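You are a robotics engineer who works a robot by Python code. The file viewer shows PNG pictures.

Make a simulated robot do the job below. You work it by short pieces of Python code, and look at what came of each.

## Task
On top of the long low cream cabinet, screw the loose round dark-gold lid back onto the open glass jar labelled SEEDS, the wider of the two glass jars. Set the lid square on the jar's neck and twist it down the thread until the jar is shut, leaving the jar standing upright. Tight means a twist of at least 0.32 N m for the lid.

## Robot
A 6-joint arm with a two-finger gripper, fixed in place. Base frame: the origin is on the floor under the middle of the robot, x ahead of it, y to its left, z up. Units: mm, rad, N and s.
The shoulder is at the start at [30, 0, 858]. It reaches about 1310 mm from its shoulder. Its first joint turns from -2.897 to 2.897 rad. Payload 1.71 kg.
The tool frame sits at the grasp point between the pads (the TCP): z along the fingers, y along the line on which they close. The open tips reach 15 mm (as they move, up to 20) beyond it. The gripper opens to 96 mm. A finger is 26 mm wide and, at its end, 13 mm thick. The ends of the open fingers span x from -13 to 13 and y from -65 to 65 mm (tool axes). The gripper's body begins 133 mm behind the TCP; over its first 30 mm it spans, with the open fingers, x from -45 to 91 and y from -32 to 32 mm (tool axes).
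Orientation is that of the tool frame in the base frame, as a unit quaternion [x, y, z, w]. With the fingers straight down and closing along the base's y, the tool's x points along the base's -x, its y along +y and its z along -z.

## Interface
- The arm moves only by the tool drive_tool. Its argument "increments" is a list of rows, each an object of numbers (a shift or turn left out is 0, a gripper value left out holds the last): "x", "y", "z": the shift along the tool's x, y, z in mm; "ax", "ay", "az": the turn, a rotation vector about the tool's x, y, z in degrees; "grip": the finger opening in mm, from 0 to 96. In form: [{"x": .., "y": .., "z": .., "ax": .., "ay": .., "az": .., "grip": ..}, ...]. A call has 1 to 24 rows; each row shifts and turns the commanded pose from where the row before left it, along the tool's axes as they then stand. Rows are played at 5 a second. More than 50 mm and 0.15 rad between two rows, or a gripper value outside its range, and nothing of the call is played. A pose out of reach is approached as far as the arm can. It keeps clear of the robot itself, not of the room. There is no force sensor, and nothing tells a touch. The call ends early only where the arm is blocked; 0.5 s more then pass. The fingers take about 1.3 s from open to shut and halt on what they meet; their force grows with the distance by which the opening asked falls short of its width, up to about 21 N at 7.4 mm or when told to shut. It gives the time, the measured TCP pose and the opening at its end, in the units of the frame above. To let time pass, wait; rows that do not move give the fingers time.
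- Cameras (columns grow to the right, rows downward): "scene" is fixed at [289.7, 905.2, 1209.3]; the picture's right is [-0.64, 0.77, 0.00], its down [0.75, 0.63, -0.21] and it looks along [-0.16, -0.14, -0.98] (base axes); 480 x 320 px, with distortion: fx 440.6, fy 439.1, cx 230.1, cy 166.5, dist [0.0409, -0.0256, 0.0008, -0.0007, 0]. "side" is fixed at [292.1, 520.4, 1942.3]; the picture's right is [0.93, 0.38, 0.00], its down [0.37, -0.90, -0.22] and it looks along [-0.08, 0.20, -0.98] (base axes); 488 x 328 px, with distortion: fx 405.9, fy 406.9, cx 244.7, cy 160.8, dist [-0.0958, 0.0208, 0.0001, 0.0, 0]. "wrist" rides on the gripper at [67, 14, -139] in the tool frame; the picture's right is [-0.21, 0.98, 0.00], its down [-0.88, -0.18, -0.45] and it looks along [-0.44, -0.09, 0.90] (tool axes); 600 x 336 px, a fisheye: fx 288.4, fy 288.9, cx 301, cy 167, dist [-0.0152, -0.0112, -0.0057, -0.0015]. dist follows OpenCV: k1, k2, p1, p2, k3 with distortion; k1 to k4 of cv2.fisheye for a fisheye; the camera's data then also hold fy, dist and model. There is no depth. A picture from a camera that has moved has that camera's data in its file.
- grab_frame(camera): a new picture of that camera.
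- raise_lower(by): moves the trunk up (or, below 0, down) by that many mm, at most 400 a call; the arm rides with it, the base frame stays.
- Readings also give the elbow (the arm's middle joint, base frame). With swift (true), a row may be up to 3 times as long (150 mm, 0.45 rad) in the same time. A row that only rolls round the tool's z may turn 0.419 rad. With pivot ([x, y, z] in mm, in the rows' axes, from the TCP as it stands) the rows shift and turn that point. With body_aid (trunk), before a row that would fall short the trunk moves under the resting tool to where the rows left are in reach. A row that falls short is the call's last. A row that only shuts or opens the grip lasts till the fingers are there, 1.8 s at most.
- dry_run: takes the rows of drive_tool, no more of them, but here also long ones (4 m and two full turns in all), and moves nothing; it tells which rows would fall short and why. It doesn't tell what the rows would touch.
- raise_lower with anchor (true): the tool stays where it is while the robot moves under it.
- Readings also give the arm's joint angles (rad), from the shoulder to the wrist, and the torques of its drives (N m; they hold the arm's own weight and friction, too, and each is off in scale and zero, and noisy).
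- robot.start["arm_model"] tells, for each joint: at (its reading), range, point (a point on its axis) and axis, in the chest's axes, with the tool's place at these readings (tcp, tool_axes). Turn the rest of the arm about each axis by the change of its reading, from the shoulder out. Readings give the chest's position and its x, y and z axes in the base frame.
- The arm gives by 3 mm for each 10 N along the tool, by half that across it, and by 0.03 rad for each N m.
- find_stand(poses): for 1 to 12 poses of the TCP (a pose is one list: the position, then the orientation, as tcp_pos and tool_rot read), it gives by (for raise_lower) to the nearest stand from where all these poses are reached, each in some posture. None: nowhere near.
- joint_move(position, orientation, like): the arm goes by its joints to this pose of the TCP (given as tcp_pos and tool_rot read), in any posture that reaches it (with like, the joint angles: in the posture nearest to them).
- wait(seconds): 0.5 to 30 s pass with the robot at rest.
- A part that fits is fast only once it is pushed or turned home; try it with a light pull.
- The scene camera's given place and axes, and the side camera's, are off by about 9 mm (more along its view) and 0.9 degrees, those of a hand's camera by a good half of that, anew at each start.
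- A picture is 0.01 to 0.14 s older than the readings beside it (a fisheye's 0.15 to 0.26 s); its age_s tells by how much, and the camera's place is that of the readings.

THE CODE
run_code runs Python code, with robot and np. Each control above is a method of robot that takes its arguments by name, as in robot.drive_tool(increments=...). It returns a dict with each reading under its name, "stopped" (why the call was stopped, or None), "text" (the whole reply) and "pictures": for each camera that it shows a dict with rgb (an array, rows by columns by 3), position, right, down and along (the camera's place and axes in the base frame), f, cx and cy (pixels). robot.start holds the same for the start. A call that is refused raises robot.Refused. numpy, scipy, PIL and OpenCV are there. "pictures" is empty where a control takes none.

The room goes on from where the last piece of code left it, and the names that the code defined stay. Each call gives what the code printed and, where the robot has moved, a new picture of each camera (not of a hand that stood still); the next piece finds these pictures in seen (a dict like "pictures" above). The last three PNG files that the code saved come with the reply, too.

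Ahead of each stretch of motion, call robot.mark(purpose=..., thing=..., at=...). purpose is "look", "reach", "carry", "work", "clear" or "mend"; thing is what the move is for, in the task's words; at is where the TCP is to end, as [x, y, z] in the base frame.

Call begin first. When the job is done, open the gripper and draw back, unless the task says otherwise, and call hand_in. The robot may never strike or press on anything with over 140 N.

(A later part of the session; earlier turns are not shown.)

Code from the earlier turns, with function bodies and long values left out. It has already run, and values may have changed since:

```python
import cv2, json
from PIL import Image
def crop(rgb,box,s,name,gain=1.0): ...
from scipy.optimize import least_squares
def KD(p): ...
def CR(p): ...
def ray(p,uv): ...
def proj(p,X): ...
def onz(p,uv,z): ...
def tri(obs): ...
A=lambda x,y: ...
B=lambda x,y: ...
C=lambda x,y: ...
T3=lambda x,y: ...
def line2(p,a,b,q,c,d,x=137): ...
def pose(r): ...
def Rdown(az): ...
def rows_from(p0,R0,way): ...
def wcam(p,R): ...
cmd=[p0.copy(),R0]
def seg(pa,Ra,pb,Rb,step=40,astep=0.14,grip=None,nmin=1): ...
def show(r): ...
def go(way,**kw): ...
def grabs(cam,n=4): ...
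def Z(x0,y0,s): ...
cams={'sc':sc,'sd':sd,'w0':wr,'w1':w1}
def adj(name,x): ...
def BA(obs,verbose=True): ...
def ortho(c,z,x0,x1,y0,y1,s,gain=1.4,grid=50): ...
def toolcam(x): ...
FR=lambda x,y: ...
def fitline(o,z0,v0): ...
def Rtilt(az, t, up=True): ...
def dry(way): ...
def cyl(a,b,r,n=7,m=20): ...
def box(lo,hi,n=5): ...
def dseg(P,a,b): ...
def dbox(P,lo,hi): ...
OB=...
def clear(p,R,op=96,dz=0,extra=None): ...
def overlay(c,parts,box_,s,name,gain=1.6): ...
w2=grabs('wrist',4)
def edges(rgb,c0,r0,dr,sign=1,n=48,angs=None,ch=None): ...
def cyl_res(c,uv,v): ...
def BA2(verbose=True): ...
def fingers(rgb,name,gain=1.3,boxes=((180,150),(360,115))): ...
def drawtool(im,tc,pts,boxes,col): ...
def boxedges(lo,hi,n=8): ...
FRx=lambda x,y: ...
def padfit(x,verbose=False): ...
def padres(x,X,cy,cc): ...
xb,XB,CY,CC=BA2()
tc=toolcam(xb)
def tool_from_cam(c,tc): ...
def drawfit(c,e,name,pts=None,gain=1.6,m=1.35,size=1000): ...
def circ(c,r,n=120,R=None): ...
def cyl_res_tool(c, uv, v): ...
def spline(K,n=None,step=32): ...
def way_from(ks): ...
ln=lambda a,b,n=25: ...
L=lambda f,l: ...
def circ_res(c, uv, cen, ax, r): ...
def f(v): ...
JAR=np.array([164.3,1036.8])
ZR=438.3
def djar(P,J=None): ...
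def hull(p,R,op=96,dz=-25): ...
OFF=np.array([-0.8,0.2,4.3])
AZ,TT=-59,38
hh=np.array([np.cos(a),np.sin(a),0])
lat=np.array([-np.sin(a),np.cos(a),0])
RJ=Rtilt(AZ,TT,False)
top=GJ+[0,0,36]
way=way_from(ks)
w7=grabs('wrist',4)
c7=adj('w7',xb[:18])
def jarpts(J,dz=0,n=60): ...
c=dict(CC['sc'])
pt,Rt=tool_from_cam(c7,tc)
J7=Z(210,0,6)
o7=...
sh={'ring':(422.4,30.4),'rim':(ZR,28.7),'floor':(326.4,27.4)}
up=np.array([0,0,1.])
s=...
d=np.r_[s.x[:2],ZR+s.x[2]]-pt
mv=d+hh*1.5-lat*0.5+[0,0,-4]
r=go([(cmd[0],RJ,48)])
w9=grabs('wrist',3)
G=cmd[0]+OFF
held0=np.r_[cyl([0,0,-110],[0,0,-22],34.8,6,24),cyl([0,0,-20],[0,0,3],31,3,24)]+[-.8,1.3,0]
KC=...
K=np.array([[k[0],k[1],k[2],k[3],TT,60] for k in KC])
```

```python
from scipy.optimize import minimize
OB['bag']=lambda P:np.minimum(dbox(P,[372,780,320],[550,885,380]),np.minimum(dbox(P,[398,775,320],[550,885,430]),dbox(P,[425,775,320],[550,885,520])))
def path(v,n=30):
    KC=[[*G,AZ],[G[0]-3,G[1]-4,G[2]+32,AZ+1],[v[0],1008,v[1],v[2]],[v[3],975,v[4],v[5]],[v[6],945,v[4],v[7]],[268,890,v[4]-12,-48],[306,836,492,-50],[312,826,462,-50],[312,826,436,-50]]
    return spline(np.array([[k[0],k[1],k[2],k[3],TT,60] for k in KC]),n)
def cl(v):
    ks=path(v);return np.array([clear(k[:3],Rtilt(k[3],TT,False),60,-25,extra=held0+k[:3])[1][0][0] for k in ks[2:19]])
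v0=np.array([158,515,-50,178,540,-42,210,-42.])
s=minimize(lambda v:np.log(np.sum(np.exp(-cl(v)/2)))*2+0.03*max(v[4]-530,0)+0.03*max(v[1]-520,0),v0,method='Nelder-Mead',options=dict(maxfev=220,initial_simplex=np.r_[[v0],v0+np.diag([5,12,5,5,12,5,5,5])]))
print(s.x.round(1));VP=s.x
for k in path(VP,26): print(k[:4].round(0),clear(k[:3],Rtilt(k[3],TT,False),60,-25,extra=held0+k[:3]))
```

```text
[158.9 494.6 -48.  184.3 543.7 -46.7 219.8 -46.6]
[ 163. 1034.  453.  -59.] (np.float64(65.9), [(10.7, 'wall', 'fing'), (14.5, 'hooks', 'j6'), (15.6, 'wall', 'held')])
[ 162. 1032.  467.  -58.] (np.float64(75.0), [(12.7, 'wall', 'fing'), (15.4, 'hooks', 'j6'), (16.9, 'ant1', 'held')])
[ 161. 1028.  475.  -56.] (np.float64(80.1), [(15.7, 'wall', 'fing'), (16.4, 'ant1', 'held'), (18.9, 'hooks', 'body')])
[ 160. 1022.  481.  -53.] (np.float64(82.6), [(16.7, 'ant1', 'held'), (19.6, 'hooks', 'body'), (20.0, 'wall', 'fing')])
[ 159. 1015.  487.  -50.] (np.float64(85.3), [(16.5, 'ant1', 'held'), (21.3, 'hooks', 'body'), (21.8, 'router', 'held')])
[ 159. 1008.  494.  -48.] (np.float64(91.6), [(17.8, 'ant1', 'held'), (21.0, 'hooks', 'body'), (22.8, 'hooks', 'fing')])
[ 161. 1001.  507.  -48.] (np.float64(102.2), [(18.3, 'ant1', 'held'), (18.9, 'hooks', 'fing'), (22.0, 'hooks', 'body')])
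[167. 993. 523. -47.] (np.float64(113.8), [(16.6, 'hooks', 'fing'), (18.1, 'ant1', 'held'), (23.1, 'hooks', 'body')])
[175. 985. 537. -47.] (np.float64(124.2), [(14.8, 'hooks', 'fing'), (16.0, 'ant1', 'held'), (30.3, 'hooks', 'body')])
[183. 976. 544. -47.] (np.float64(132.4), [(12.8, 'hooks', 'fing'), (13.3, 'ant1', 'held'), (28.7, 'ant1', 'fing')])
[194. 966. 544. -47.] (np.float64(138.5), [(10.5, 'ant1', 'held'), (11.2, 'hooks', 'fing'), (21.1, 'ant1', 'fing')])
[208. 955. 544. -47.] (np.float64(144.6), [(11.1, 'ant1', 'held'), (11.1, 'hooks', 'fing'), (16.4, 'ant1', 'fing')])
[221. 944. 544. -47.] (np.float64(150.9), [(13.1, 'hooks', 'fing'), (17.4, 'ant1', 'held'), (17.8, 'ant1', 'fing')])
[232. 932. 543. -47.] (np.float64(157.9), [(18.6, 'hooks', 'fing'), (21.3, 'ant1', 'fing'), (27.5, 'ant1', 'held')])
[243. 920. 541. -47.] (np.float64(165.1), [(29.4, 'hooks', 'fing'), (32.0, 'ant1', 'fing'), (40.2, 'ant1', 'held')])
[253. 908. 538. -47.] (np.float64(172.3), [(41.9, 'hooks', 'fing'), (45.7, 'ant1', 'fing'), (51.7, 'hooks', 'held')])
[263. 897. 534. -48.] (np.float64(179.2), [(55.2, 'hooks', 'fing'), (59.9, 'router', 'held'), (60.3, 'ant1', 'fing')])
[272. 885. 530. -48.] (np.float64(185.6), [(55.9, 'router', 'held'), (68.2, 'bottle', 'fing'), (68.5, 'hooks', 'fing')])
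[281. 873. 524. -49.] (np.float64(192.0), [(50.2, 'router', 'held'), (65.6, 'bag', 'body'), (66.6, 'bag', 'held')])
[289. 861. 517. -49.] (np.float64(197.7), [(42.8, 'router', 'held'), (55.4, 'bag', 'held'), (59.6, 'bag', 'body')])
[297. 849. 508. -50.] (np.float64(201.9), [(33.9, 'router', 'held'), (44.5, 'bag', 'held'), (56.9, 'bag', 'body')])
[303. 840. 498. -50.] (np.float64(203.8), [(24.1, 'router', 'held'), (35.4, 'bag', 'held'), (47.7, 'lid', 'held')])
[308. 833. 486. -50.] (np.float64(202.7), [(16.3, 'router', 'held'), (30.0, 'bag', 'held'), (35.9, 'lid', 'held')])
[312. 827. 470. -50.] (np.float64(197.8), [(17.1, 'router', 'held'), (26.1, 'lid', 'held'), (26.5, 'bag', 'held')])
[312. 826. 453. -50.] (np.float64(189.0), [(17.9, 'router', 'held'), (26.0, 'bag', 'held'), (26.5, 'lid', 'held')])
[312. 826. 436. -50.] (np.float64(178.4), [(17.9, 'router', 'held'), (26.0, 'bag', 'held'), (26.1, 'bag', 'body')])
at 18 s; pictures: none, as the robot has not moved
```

```python
ks=path(VP,22)
way=[(k[:3]-OFF,Rtilt(k[3],TT,False),None) for k in ks]
print(ks[:,:4].round(0).tolist())
robot.mark(purpose='carry',thing='SEEDS jar',at=[312,826,436])
r=go([(cmd[0]+[-.5,-.5,6],cmd[1],None)]+way[:5]); print('offset',pose(r)[0]-cmd[0])
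w10=grabs('wrist',3)
Image.fromarray(np.clip(np.hstack([cv2.resize(w['rgb'][0:240,210:400],None,fx=4,fy=4,interpolation=cv2.INTER_CUBIC) for w in (w9,w10)])*2.0,0,255).astype(np.uint8)).save('a.png')
```

```text
[[163.0, 1034.0, 456.0, -59.0], [162.0, 1031.0, 470.0, -58.0], [160.0, 1025.0, 479.0, -55.0], [159.0, 1017.0, 486.0, -51.0], [159.0, 1009.0, 494.0, -48.0], [161.0, 1000.0, 508.0, -47.0], [169.0, 991.0, 527.0, -47.0], [179.0, 981.0, 541.0, -47.0], [190.0, 970.0, 544.0, -47.0], [205.0, 957.0, 544.0, -47.0], [221.0, 944.0, 544.0, -47.0], [234.0, 930.0, 543.0, -47.0], [247.0, 916.0, 540.0, -47.0], [259.0, 902.0, 536.0, -48.0], [269.0, 888.0, 531.0, -48.0], [280.0, 874.0, 525.0, -49.0], [290.0, 860.0, 516.0, -49.0], [299.0, 847.0, 505.0, -50.0], [306.0, 836.0, 493.0, -50.0], [311.0, 829.0, 476.0, -50.0], [312.0, 826.0, 456.0, -50.0], [312.0, 826.0, 436.0, -50.0]]
t 20.1 stopped None pos [ 157.5 1008.1  492.6] az -48.06 zaxis [-0.4107  0.4588 -0.788 ] open 58.8
  q [-1.328, 1.237, 0.0, 2.285, 0.56, 1.213, -1.082] tau [-6.87, -42.42, 0.47, -10.06, 0.37, -0.4, -0.64]
offset [-2.15719147 -0.49495883  3.30346818]
at 20 s; pictures: scene, wrist, side, a.png
```

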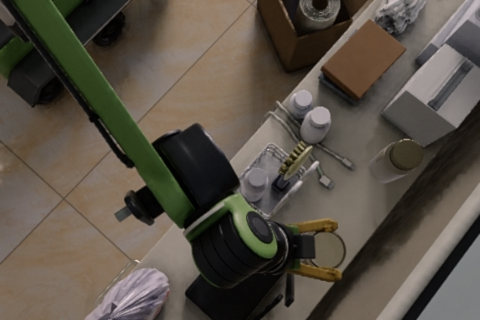

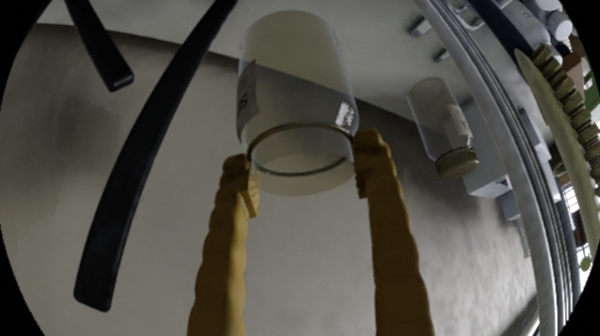

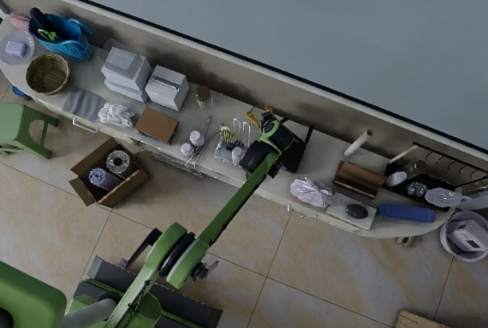

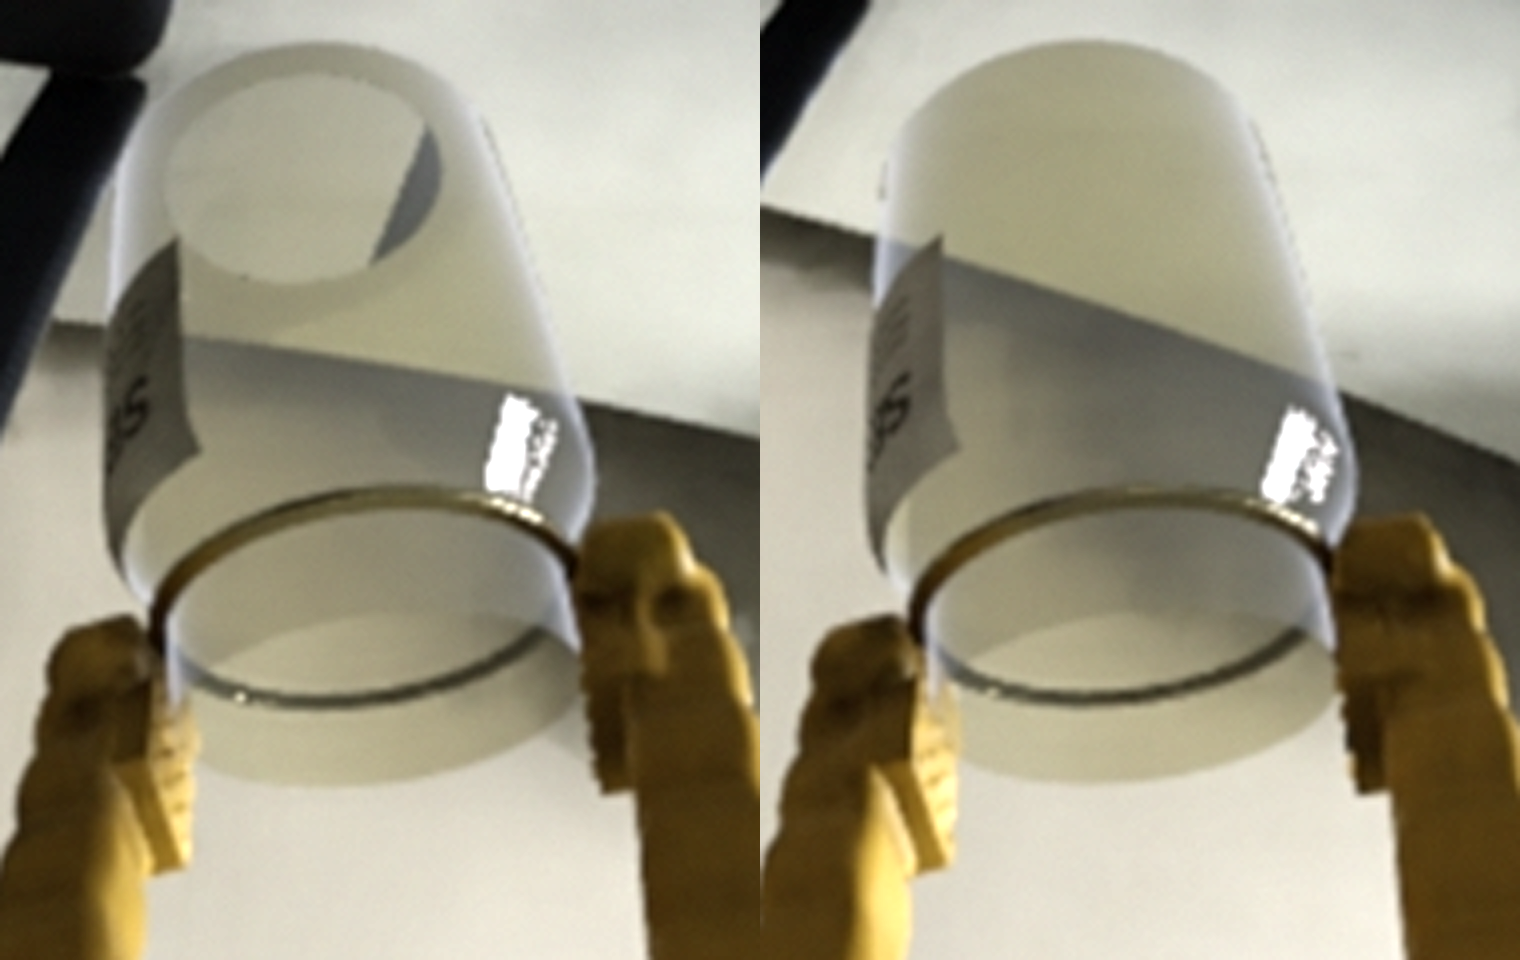

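```python
OFF=np.array([-1.2,0.2,4.0])
rest=[(k[:3]-OFF,Rtilt(k[3],TT,False),None) for k in ks[5:-1]]
Rl=rest[-1][1]; end=np.array([312,826,435.6])-OFF
rest+=[(end+[0,0,8],Rl,None),(end+[0,0,2.5],Rl,None),(end,Rl,None)]
r=go(rest); print('offset',pose(r)[0]-cmd[0])
w11=grabs('wrist',3);r11=r
Image.fromarray(np.clip(np.hstack([cv2.resize(w['rgb'][0:240,210:400],None,fx=4,fy=4,interpolation=cv2.INTER_CUBIC) for w in (w9,w11)])*2.0,0,255).astype(np.uint8)).save('a.png')
```

```text
t 24.1 stopped None pos [312.  825.3 437.5] az -49.86 zaxis [-0.3947  0.4737 -0.7873] open 58.8
  q [-1.086, 1.155, 0.0, 2.592, 0.613, 1.326, -1.265] tau [-5.44, -33.8, 0.59, -4.41, -0.75, -0.27, -0.7]
offset [-1.2 -0.5  5.9]
at 24 s; pictures: scene, wrist, side, a.png
```

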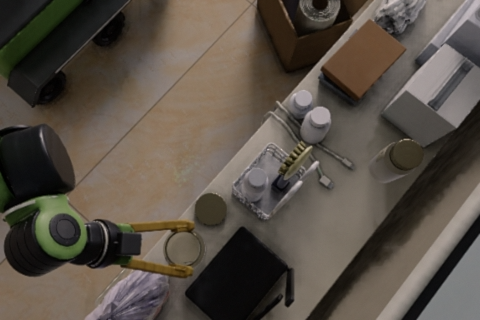

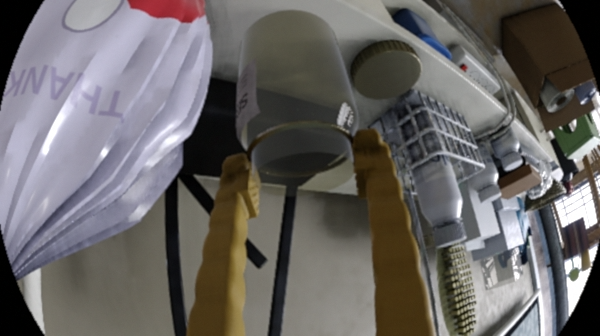

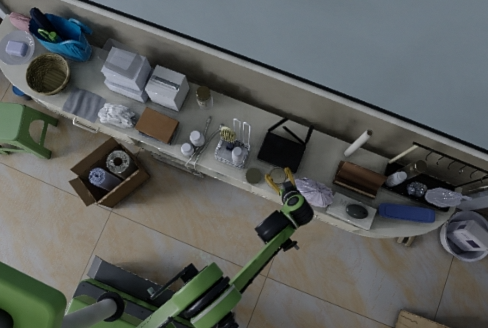

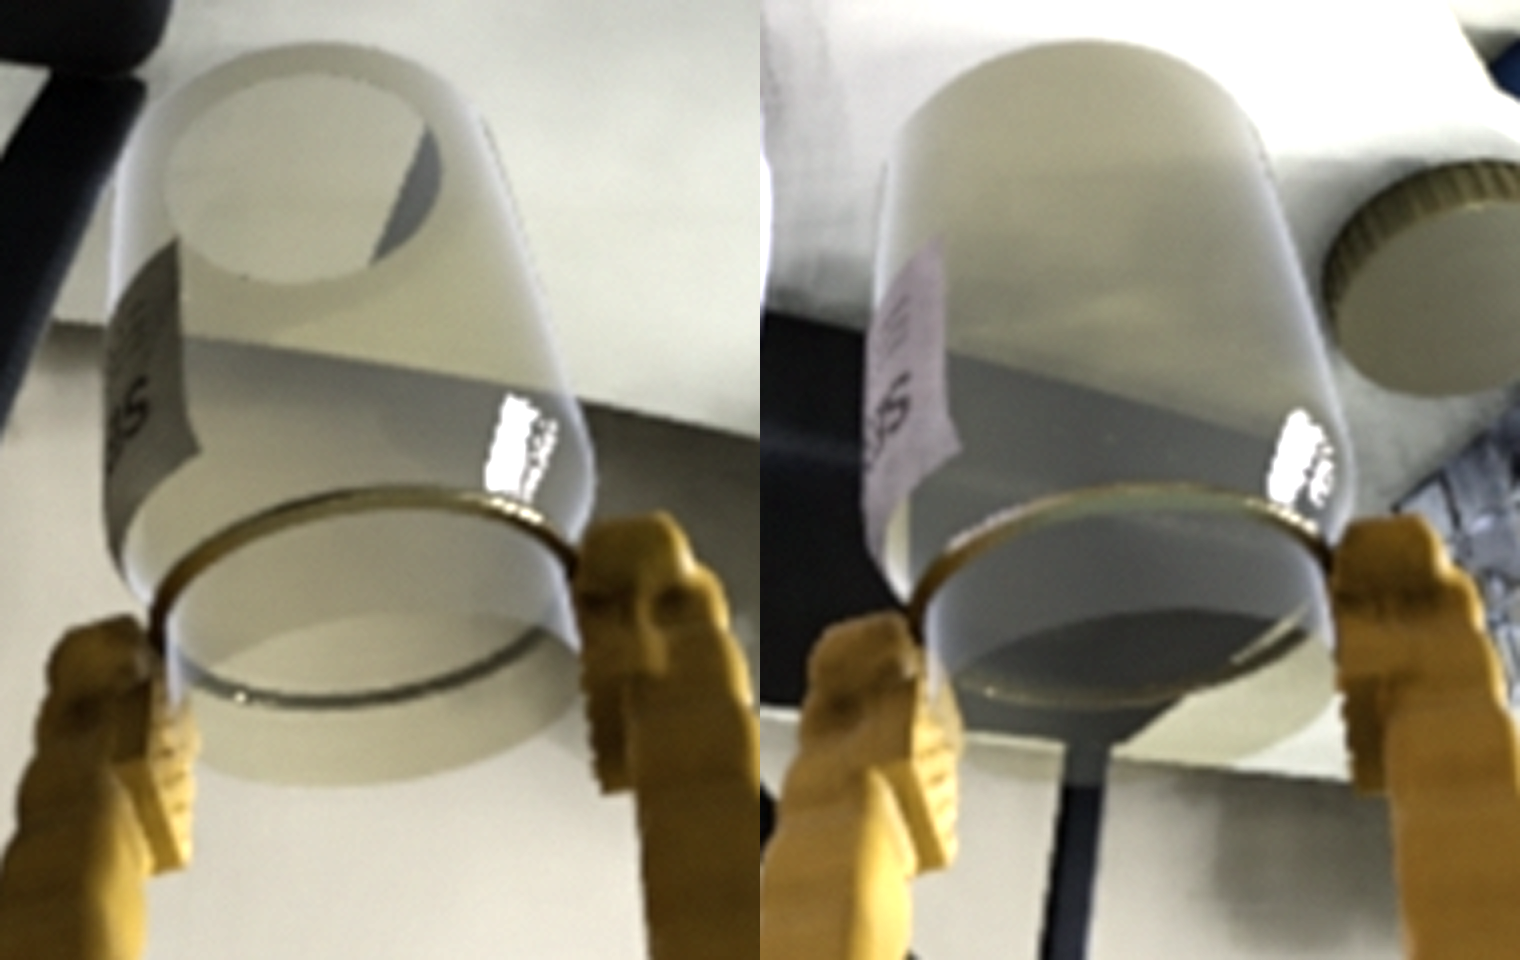

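```python
print(pose(r11)[1].as_matrix().round(4))
JAR=np.array([311.2,827.])
OB['jar']=lambda P:djar(P)
K=[[312,826,436,-50,38,76],[312,826,464,-50,38,76],[302,823,479,-44,32,76],[268,814,479,-20,17,76],[232,809,456,5,5,76],[221,808.5,420,15,0,76],[220.5,808.5,392,15,0,76]]
ks=spline(K,14)
for k in ks: print(k.round(0),clear(k[:3],Rtilt(k[3],k[4],False),76,-25))
way=way_from(ks)
print([round(np.linalg.norm((a[1].inv()*b[1]).as_rotvec()),3) for a,b in zip(way[:-1],way[1:])])
```

```text
[[ 0.5075 -0.7659 -0.3947]
 [-0.6019 -0.643   0.4737]
 [-0.6166 -0.0028 -0.7873]]
[312. 826. 464. -50.  38.  76.] (np.float64(195.1), [(11.0, 'jar', 'fing'), (43.0, 'bag', 'body'), (44.1, 'bag', 'fing')])
[305. 824. 478. -46.  34.  76.] (np.float64(198.0), [(19.7, 'jar', 'fing'), (55.5, 'bag', 'body'), (58.2, 'bag', 'fing')])
[297. 821. 479. -40.  29.  76.] (np.float64(192.5), [(21.1, 'jar', 'fing'), (53.1, 'bag', 'body'), (69.4, 'bag', 'fing')])
[288. 819. 479. -34.  25.  76.] (np.float64(186.7), [(21.2, 'jar', 'fing'), (51.5, 'bag', 'body'), (80.6, 'bag', 'fing')])
[279. 816. 479. -28.  21.  76.] (np.float64(182.1), [(21.4, 'jar', 'fing'), (54.8, 'bag', 'body'), (92.7, 'bag', 'fing')])
[270. 814. 479. -21.  18.  76.] (np.float64(179.5), [(21.6, 'jar', 'fing'), (63.2, 'bag', 'body'), (97.7, 'router', 'fing')])
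[261. 813. 478. -15.  15.  76.] (np.float64(178.4), [(20.8, 'jar', 'fing'), (73.8, 'bag', 'body'), (95.4, 'bottle', 'fing')])
[252. 811. 474.  -9.  12.  76.] (np.float64(177.9), [(19.9, 'jar', 'fing'), (81.0, 'bottle', 'fing'), (83.6, 'bag', 'body')])
[243. 810. 468.  -3.   9.  76.] (np.float64(178.2), [(28.3, 'jar', 'fing'), (66.6, 'bottle', 'fing'), (75.9, 'hooks', 'fing')])
[235. 809. 460.   2.   6.  76.] (np.float64(178.8), [(35.5, 'jar', 'fing'), (53.6, 'bottle', 'fing'), (66.9, 'hooks', 'fing')])
[229. 809. 451.   7.   4.  76.] (np.float64(179.4), [(42.4, 'bottle', 'fing'), (43.8, 'jar', 'fing'), (55.0, 'basket', 'fing')])
[224. 809. 438.  13.   1.  76.] (np.float64(178.8), [(31.9, 'bottle', 'fing'), (38.2, 'basket', 'fing'), (51.4, 'jar', 'fing')])
[221. 808. 420.  15.   0.  76.] (np.float64(172.9), [(24.5, 'basket', 'fing'), (27.1, 'bottle', 'fing'), (43.0, 'router', 'fing')])
[220. 808. 392.  15.   0.  76.] (np.float64(157.2), [(20.6, 'router', 'fing'), (22.7, 'basket', 'fing'), (26.7, 'bottle', 'fing')])
[np.float64(0.103), np.float64(0.125), np.float64(0.128), np.float64(0.132), np.float64(0.127), np.float64(0.12), np.float64(0.12), np.float64(0.116), np.float64(0.106), np.float64(0.098), np.float64(0.101), np.float64(0.047), np.float64(0.0)]
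at 24 s; pictures: none, as the robot has not moved
```

```python
robot.mark(purpose='clear',thing='SEEDS jar',at=[312,826,464])
r=go([(cmd[0]+[0,0,.7],cmd[1],76)])
w12=grabs('wrist',4);r12=r;cams['w12']=w12
print(r['opening'])
assert r['opening']>73
robot.mark(purpose='reach',thing='dark-gold lid',at=[220,808,392])
r=go([(cmd[0]+[0,0,10],cmd[1],None)]+way); print('offset',pose(r)[0]-cmd[0])
w13=grabs('wrist',4);r13=r;cams['w13']=w13
P13={k:grabs(k,5) for k in ('scene','side')}
crop(w12['rgb'],(200,0,440,240),5,'a.png',1.7)
crop(w13['rgb'],(150,0,450,240),4,'b.png',1.4)
crop(P13['scene']['rgb'],(130,180,250,300),8,'c.png',1.6)
```

```text
t 25.1 stopped None pos [312.6 825.4 435.4] az -49.82 zaxis [-0.3938  0.4752 -0.7868] open 76.1
  q [-1.086, 1.157, 0.0, 2.594, 0.614, 1.326, -1.265] tau [-6.36, -37.53, 0.48, -5.31, 0.12, -0.31, -0.7]
76.1
t 28.5 stopped None pos [220.9 808.8 391.5] az 14.82 zaxis [-2.e-03 -3.e-04 -1.e+00] open 76.1
  q [-1.349, 1.182, 0.0, 2.522, -0.014, 1.569, -2.051] tau [-6.66, -38.25, 0.35, -6.3, -0.5, 0.06, -0.66]
offset [-0.8  0.5  3.5]
at 29 s; pictures: scene, wrist, side, a.png, b.png, c.png
```

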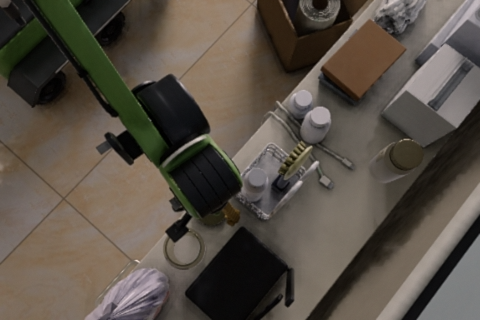

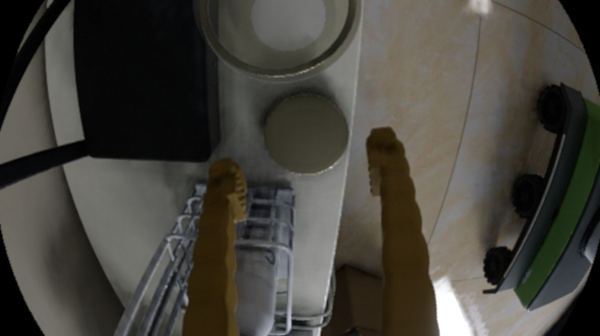

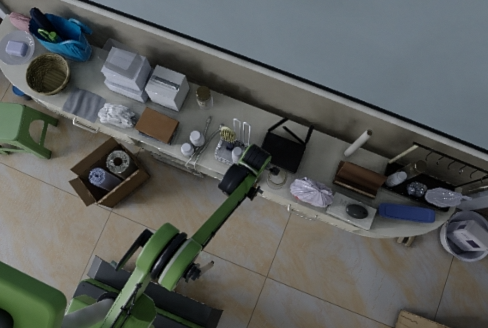

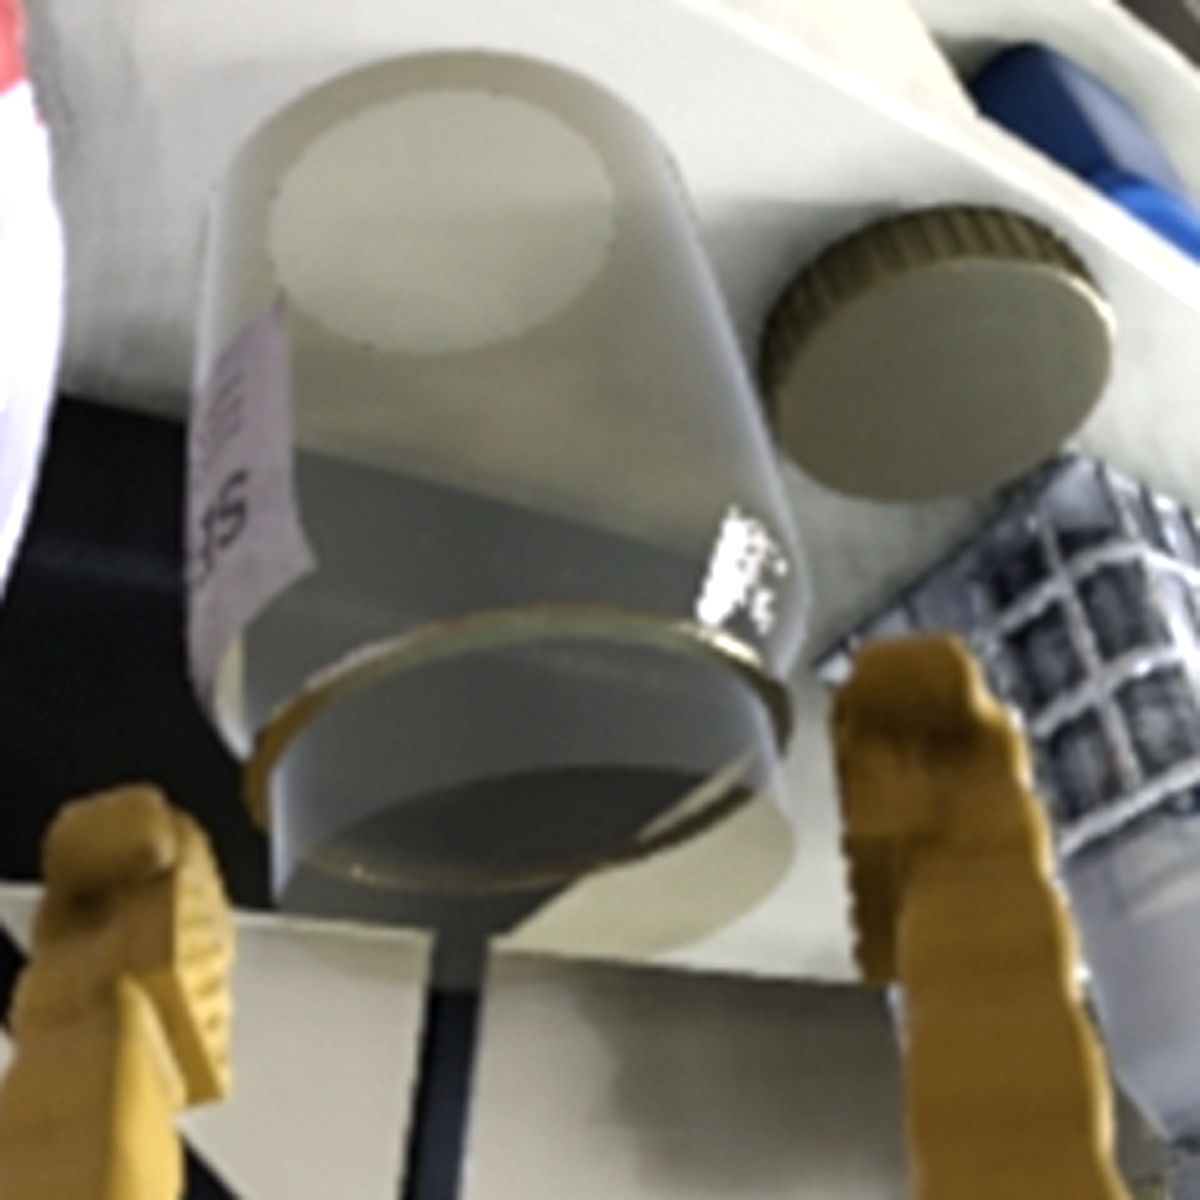

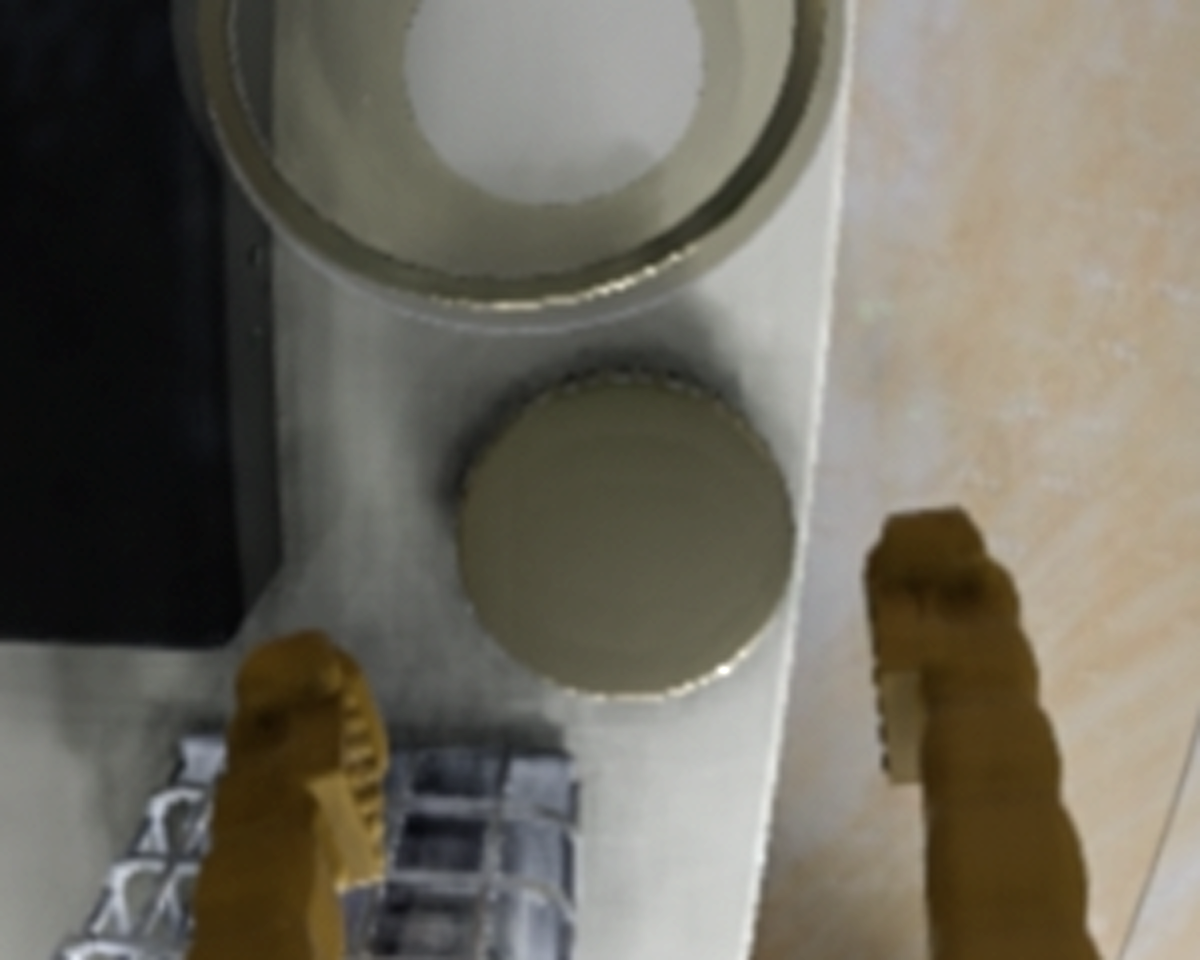

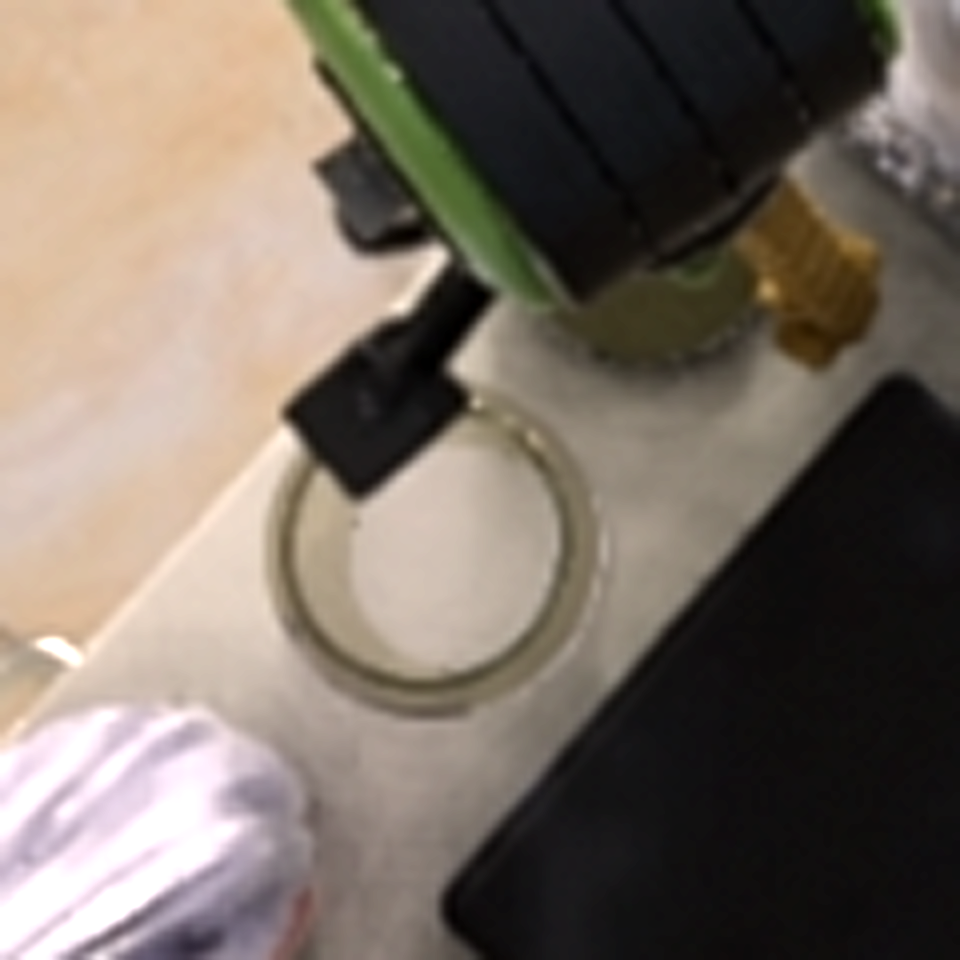

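```python
c12=adj('w12',xb[:18]);c13=adj('w13',xb[:18]);CC['w12']=c12;CC['w13']=c13
J12=Z(200,0,5);J13=Z(150,0,4);S13=Z(130,180,8)
o={'w12':{'ring':L(J12,[(255,785),(285,725),(350,670),(440,632),(540,617),(640,620),(720,645),(775,700),(360,877),(450,888),(540,880),(630,853),(700,820)]),
 'rim':L(J12,[(420,785),(500,768),(590,763),(680,770),(790,860),(740,915),(660,952),(400,980),(330,950)]),
 'floor':L(J12,[(268,235),(295,160),(370,105),(460,88),(550,108),(605,165),(612,220),(570,290),(500,338),(425,353),(340,335)])},
 'w13':{'ring':L(J13,[(215,40),(228,110),(268,185),(340,248),(420,282),(510,292),(600,278),(690,232),(760,160),(800,80),(810,10)]),
 'floor':L(J13,[(405,60),(420,130),(470,185),(545,205),(620,190),(680,140),(703,70)])},
 'sc':{'ring':L(S13,[(288,555),(305,480),(320,640),(370,675),(430,686),(500,665),(550,615),(571,540),(552,475),(500,425)])}}
def jfit(o):
    def f(v):
        res=[]
        for c,oo in o.items():
            for k,uv in oo.items():
                z,rr={'ring':(v[2]+96.6,v[3]),'rim':(v[2]+112.6,28.7),'floor':(v[2],27.4)}[k]
                res.append(circ_res(CC[c],uv,np.array([v[0],v[1],z]),up,rr))
        return np.concatenate(res)
    s=least_squares(f,[311,827,325.5,30.4],loss='soft_l1',f_scale=.5);return s.x.round(2),s.fun.std().round(2)
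for k in ('w12','w13'): print(k,jfit({k:o[k]}))
print('all',jfit(o))
print('sc',least_squares(lambda v:circ_res(CC['sc'],o['sc']['ring'],np.array([v[0],v[1],422.4]),up,v[2]),[311,827,30]).x)
for k,rr in (('w12',r12),('w13',r13)): print(k,tool_from_cam(CC[k],tc)[0].round(1),pose(rr)[0])
lt=L(J12,[(775,400),(800,340),(860,288),(930,262),(1000,260),(1070,288),(1110,340),(1090,410),(1030,465),(960,495),(890,500),(820,475)])
lb=L(J12,[(762,350),(790,285),(850,235),(920,210),(990,208),(1050,235)])
def f(v): return np.r_[circ_res(c12,lt,np.array([v[0],v[1],v[2]]),up,v[3]),circ_res(c12,lb,np.array([v[0],v[1],325.]),up,v[3]+.5)]
s=least_squares(f,[220,808,340,31.5]);print('lid w12',s.x.round(1),s.fun.std())
e13=edges(w13['rgb'],J13(626,535),41.5,3.5);k13=list(range(0,6))+list(range(17,27))+list(range(40,48))
s=least_squares(lambda v:cyl_res(c13,e13[k13],[v[0],v[1],v[2],32,15]),[220,808,340],loss='soft_l1',f_scale=.4);print('lid w13',s.x.round(1),s.fun.round(1))
pt,Rt=tool_from_cam(c13,tc);print('lid in tool',Rt.inv().apply(s.x-pt).round(1));LID=s.x
drawfit(c13,e13,'a.png',proj(c13,circ(s.x-[0,0,1],32)))
```

```text
w12 (array([308.81, 827.51, 325.13,  30.56]), np.float64(0.86))
w13 (array([309.45, 825.42, 317.23,  30.5 ]), np.float64(0.33))
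all (array([310.12, 825.5 , 326.23,  29.68]), np.float64(1.43))
sc [309.93095832 826.96863643  30.6182641 ]
w12 [311.7 826.3 435.1] [312.6 825.4 435.4]
w13 [221.9 810.  391.9] [220.9 808.8 391.5]
lid w12 [217.7 810.9 337.3  31.6] 0.7117129417635173
lid w13 [221.5 808.1 333.2] [ 0.4  0.1  0.6  0.1  0.  -0.6  0.1 -0.   0.1  0.6 -0.6 -0.3 -0.5 -0.4
  0.7  1.1  0.5 -0.8 -0.  -0.1  0.  -0.  -0.1 -0.2]
lid in tool [-0.8  1.8 58.7]
at 29 s; pictures: a.png
```

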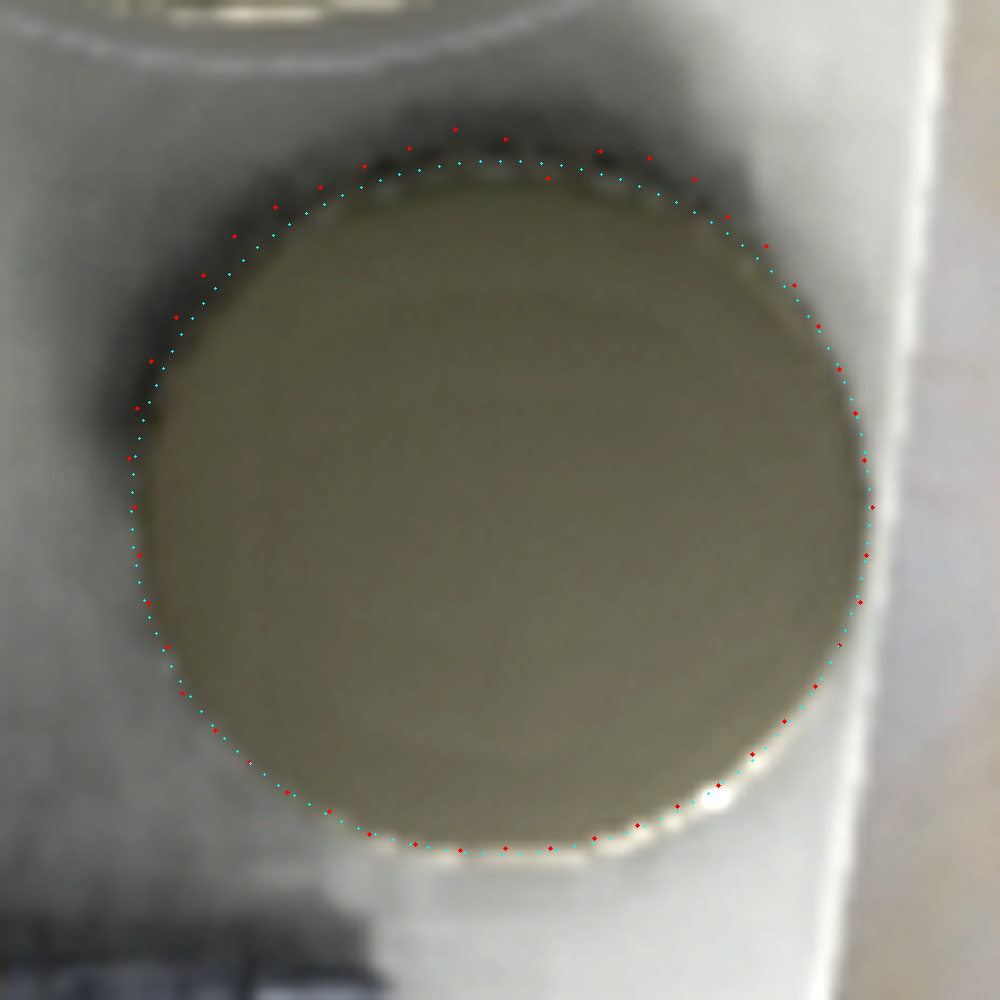

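```python
g=robot.grab_frame(camera='wrist');print(g['text'],{a:b for a,b in g['pictures']['wrist'].items() if a!='rgb'})
w13b=grabs('wrist',6)
print(w13['position'],w13b['position'])
Image.fromarray(np.clip(np.hstack([cv2.resize(w['rgb'][0:190,190:380],None,fx=4,fy=4,interpolation=cv2.INTER_CUBIC) for w in (w13,w13b)])*1.6,0,255).astype(np.uint8)).save('a.png')
Image.fromarray(np.clip(np.hstack([cv2.resize(w['rgb'][80:190,250:360],None,fx=7,fy=7,interpolation=cv2.INTER_CUBIC) for w in (w2,w13b)])*1.6,0,255).astype(np.uint8)).save('b.png')
```

```text
taken {'position': array([290.5, 813.7, 530.8]), 'right': array([ 0.0503, -0.9988,  0.0022]), 'down': array([-0.8927, -0.044 ,  0.4484]), 'along': array([-0.4477, -0.0245, -0.8938]), 'f': 288.4, 'cx': 301.0, 'cy': 167.0, 'fy': 288.9, 'dist': array([-0.0152, -0.0112, -0.0057, -0.0015]), 'model': 'fisheye', 'age_s': 0.204}
[290.5 813.7 530.8] [290.5 813.7 530.8]
at 29 s; pictures: a.png, b.png
```

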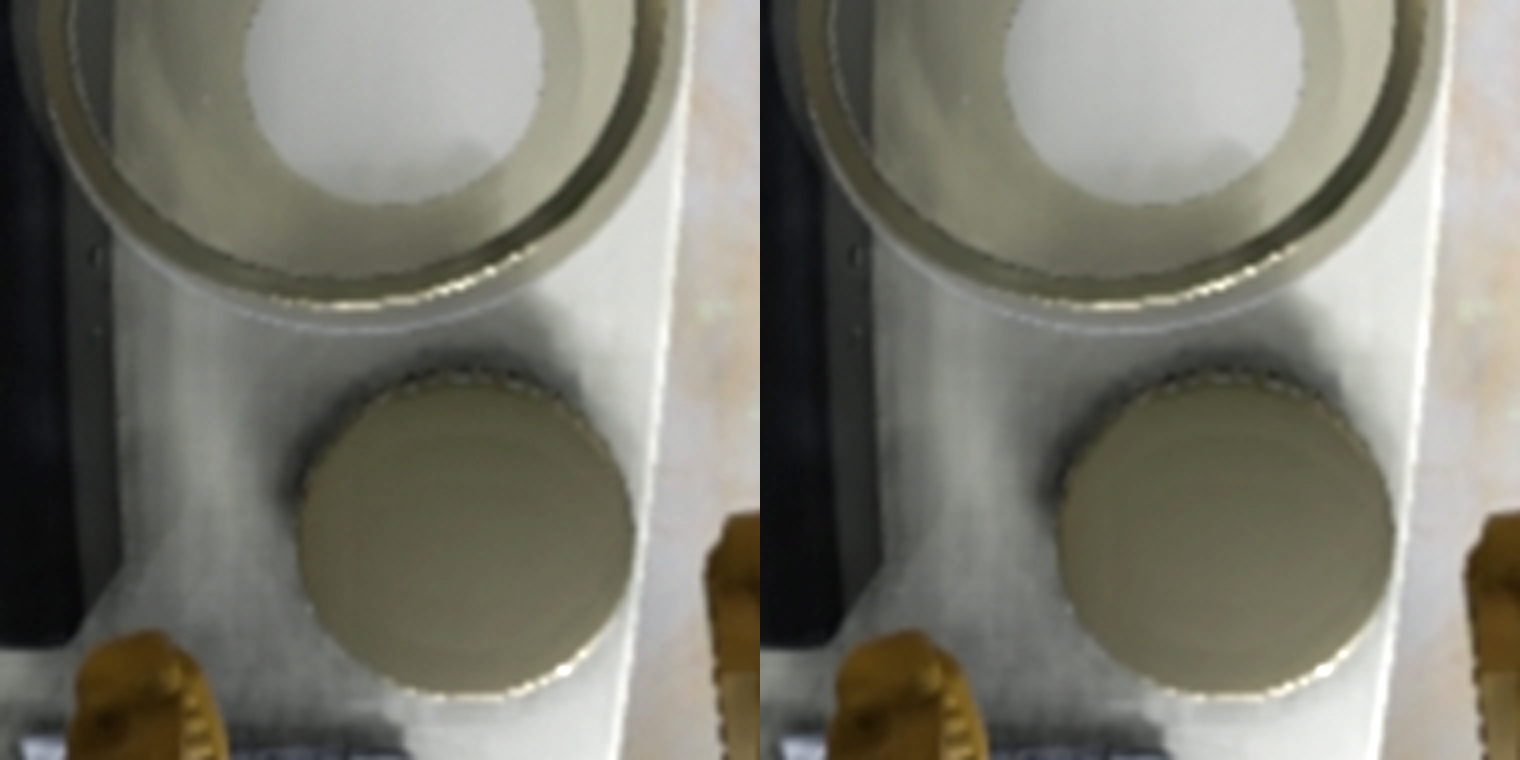

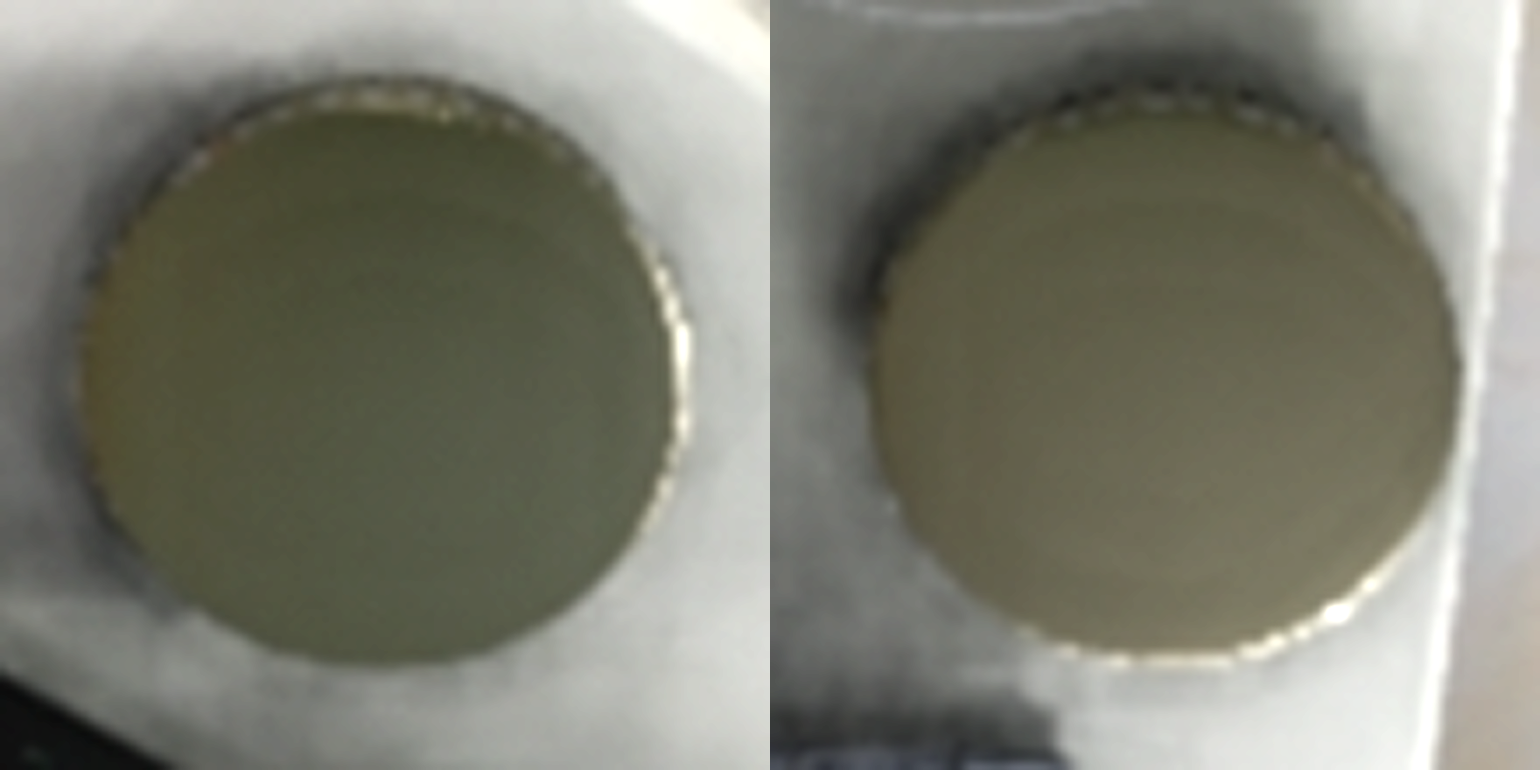

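```python
r=robot.wait(seconds=0.5);show(r)
w13c=grabs('wrist',5);print(w13c['position'])
Image.fromarray(np.clip(np.hstack([cv2.resize(w['rgb'][0:190,190:380],None,fx=4,fy=4,interpolation=cv2.INTER_CUBIC) for w in (w13,w13c)])*1.6,0,255).astype(np.uint8)).save('a.png')
crop(w13c['rgb'],(150,0,450,240),4,'b.png',1.4)
```

```text
t 29.0 stopped None pos [220.9 808.8 391.8] az 14.82 zaxis [-0.0017 -0.0022 -1.    ] open 76.1
  q [-1.349, 1.182, 0.0, 2.522, -0.012, 1.569, -2.051] tau [-6.81, -38.54, 0.59, -6.42, -0.5, 0.01, -0.66]
[290.5 813.6 531.1]
at 29 s; pictures: scene, wrist, side, a.png, b.png
```

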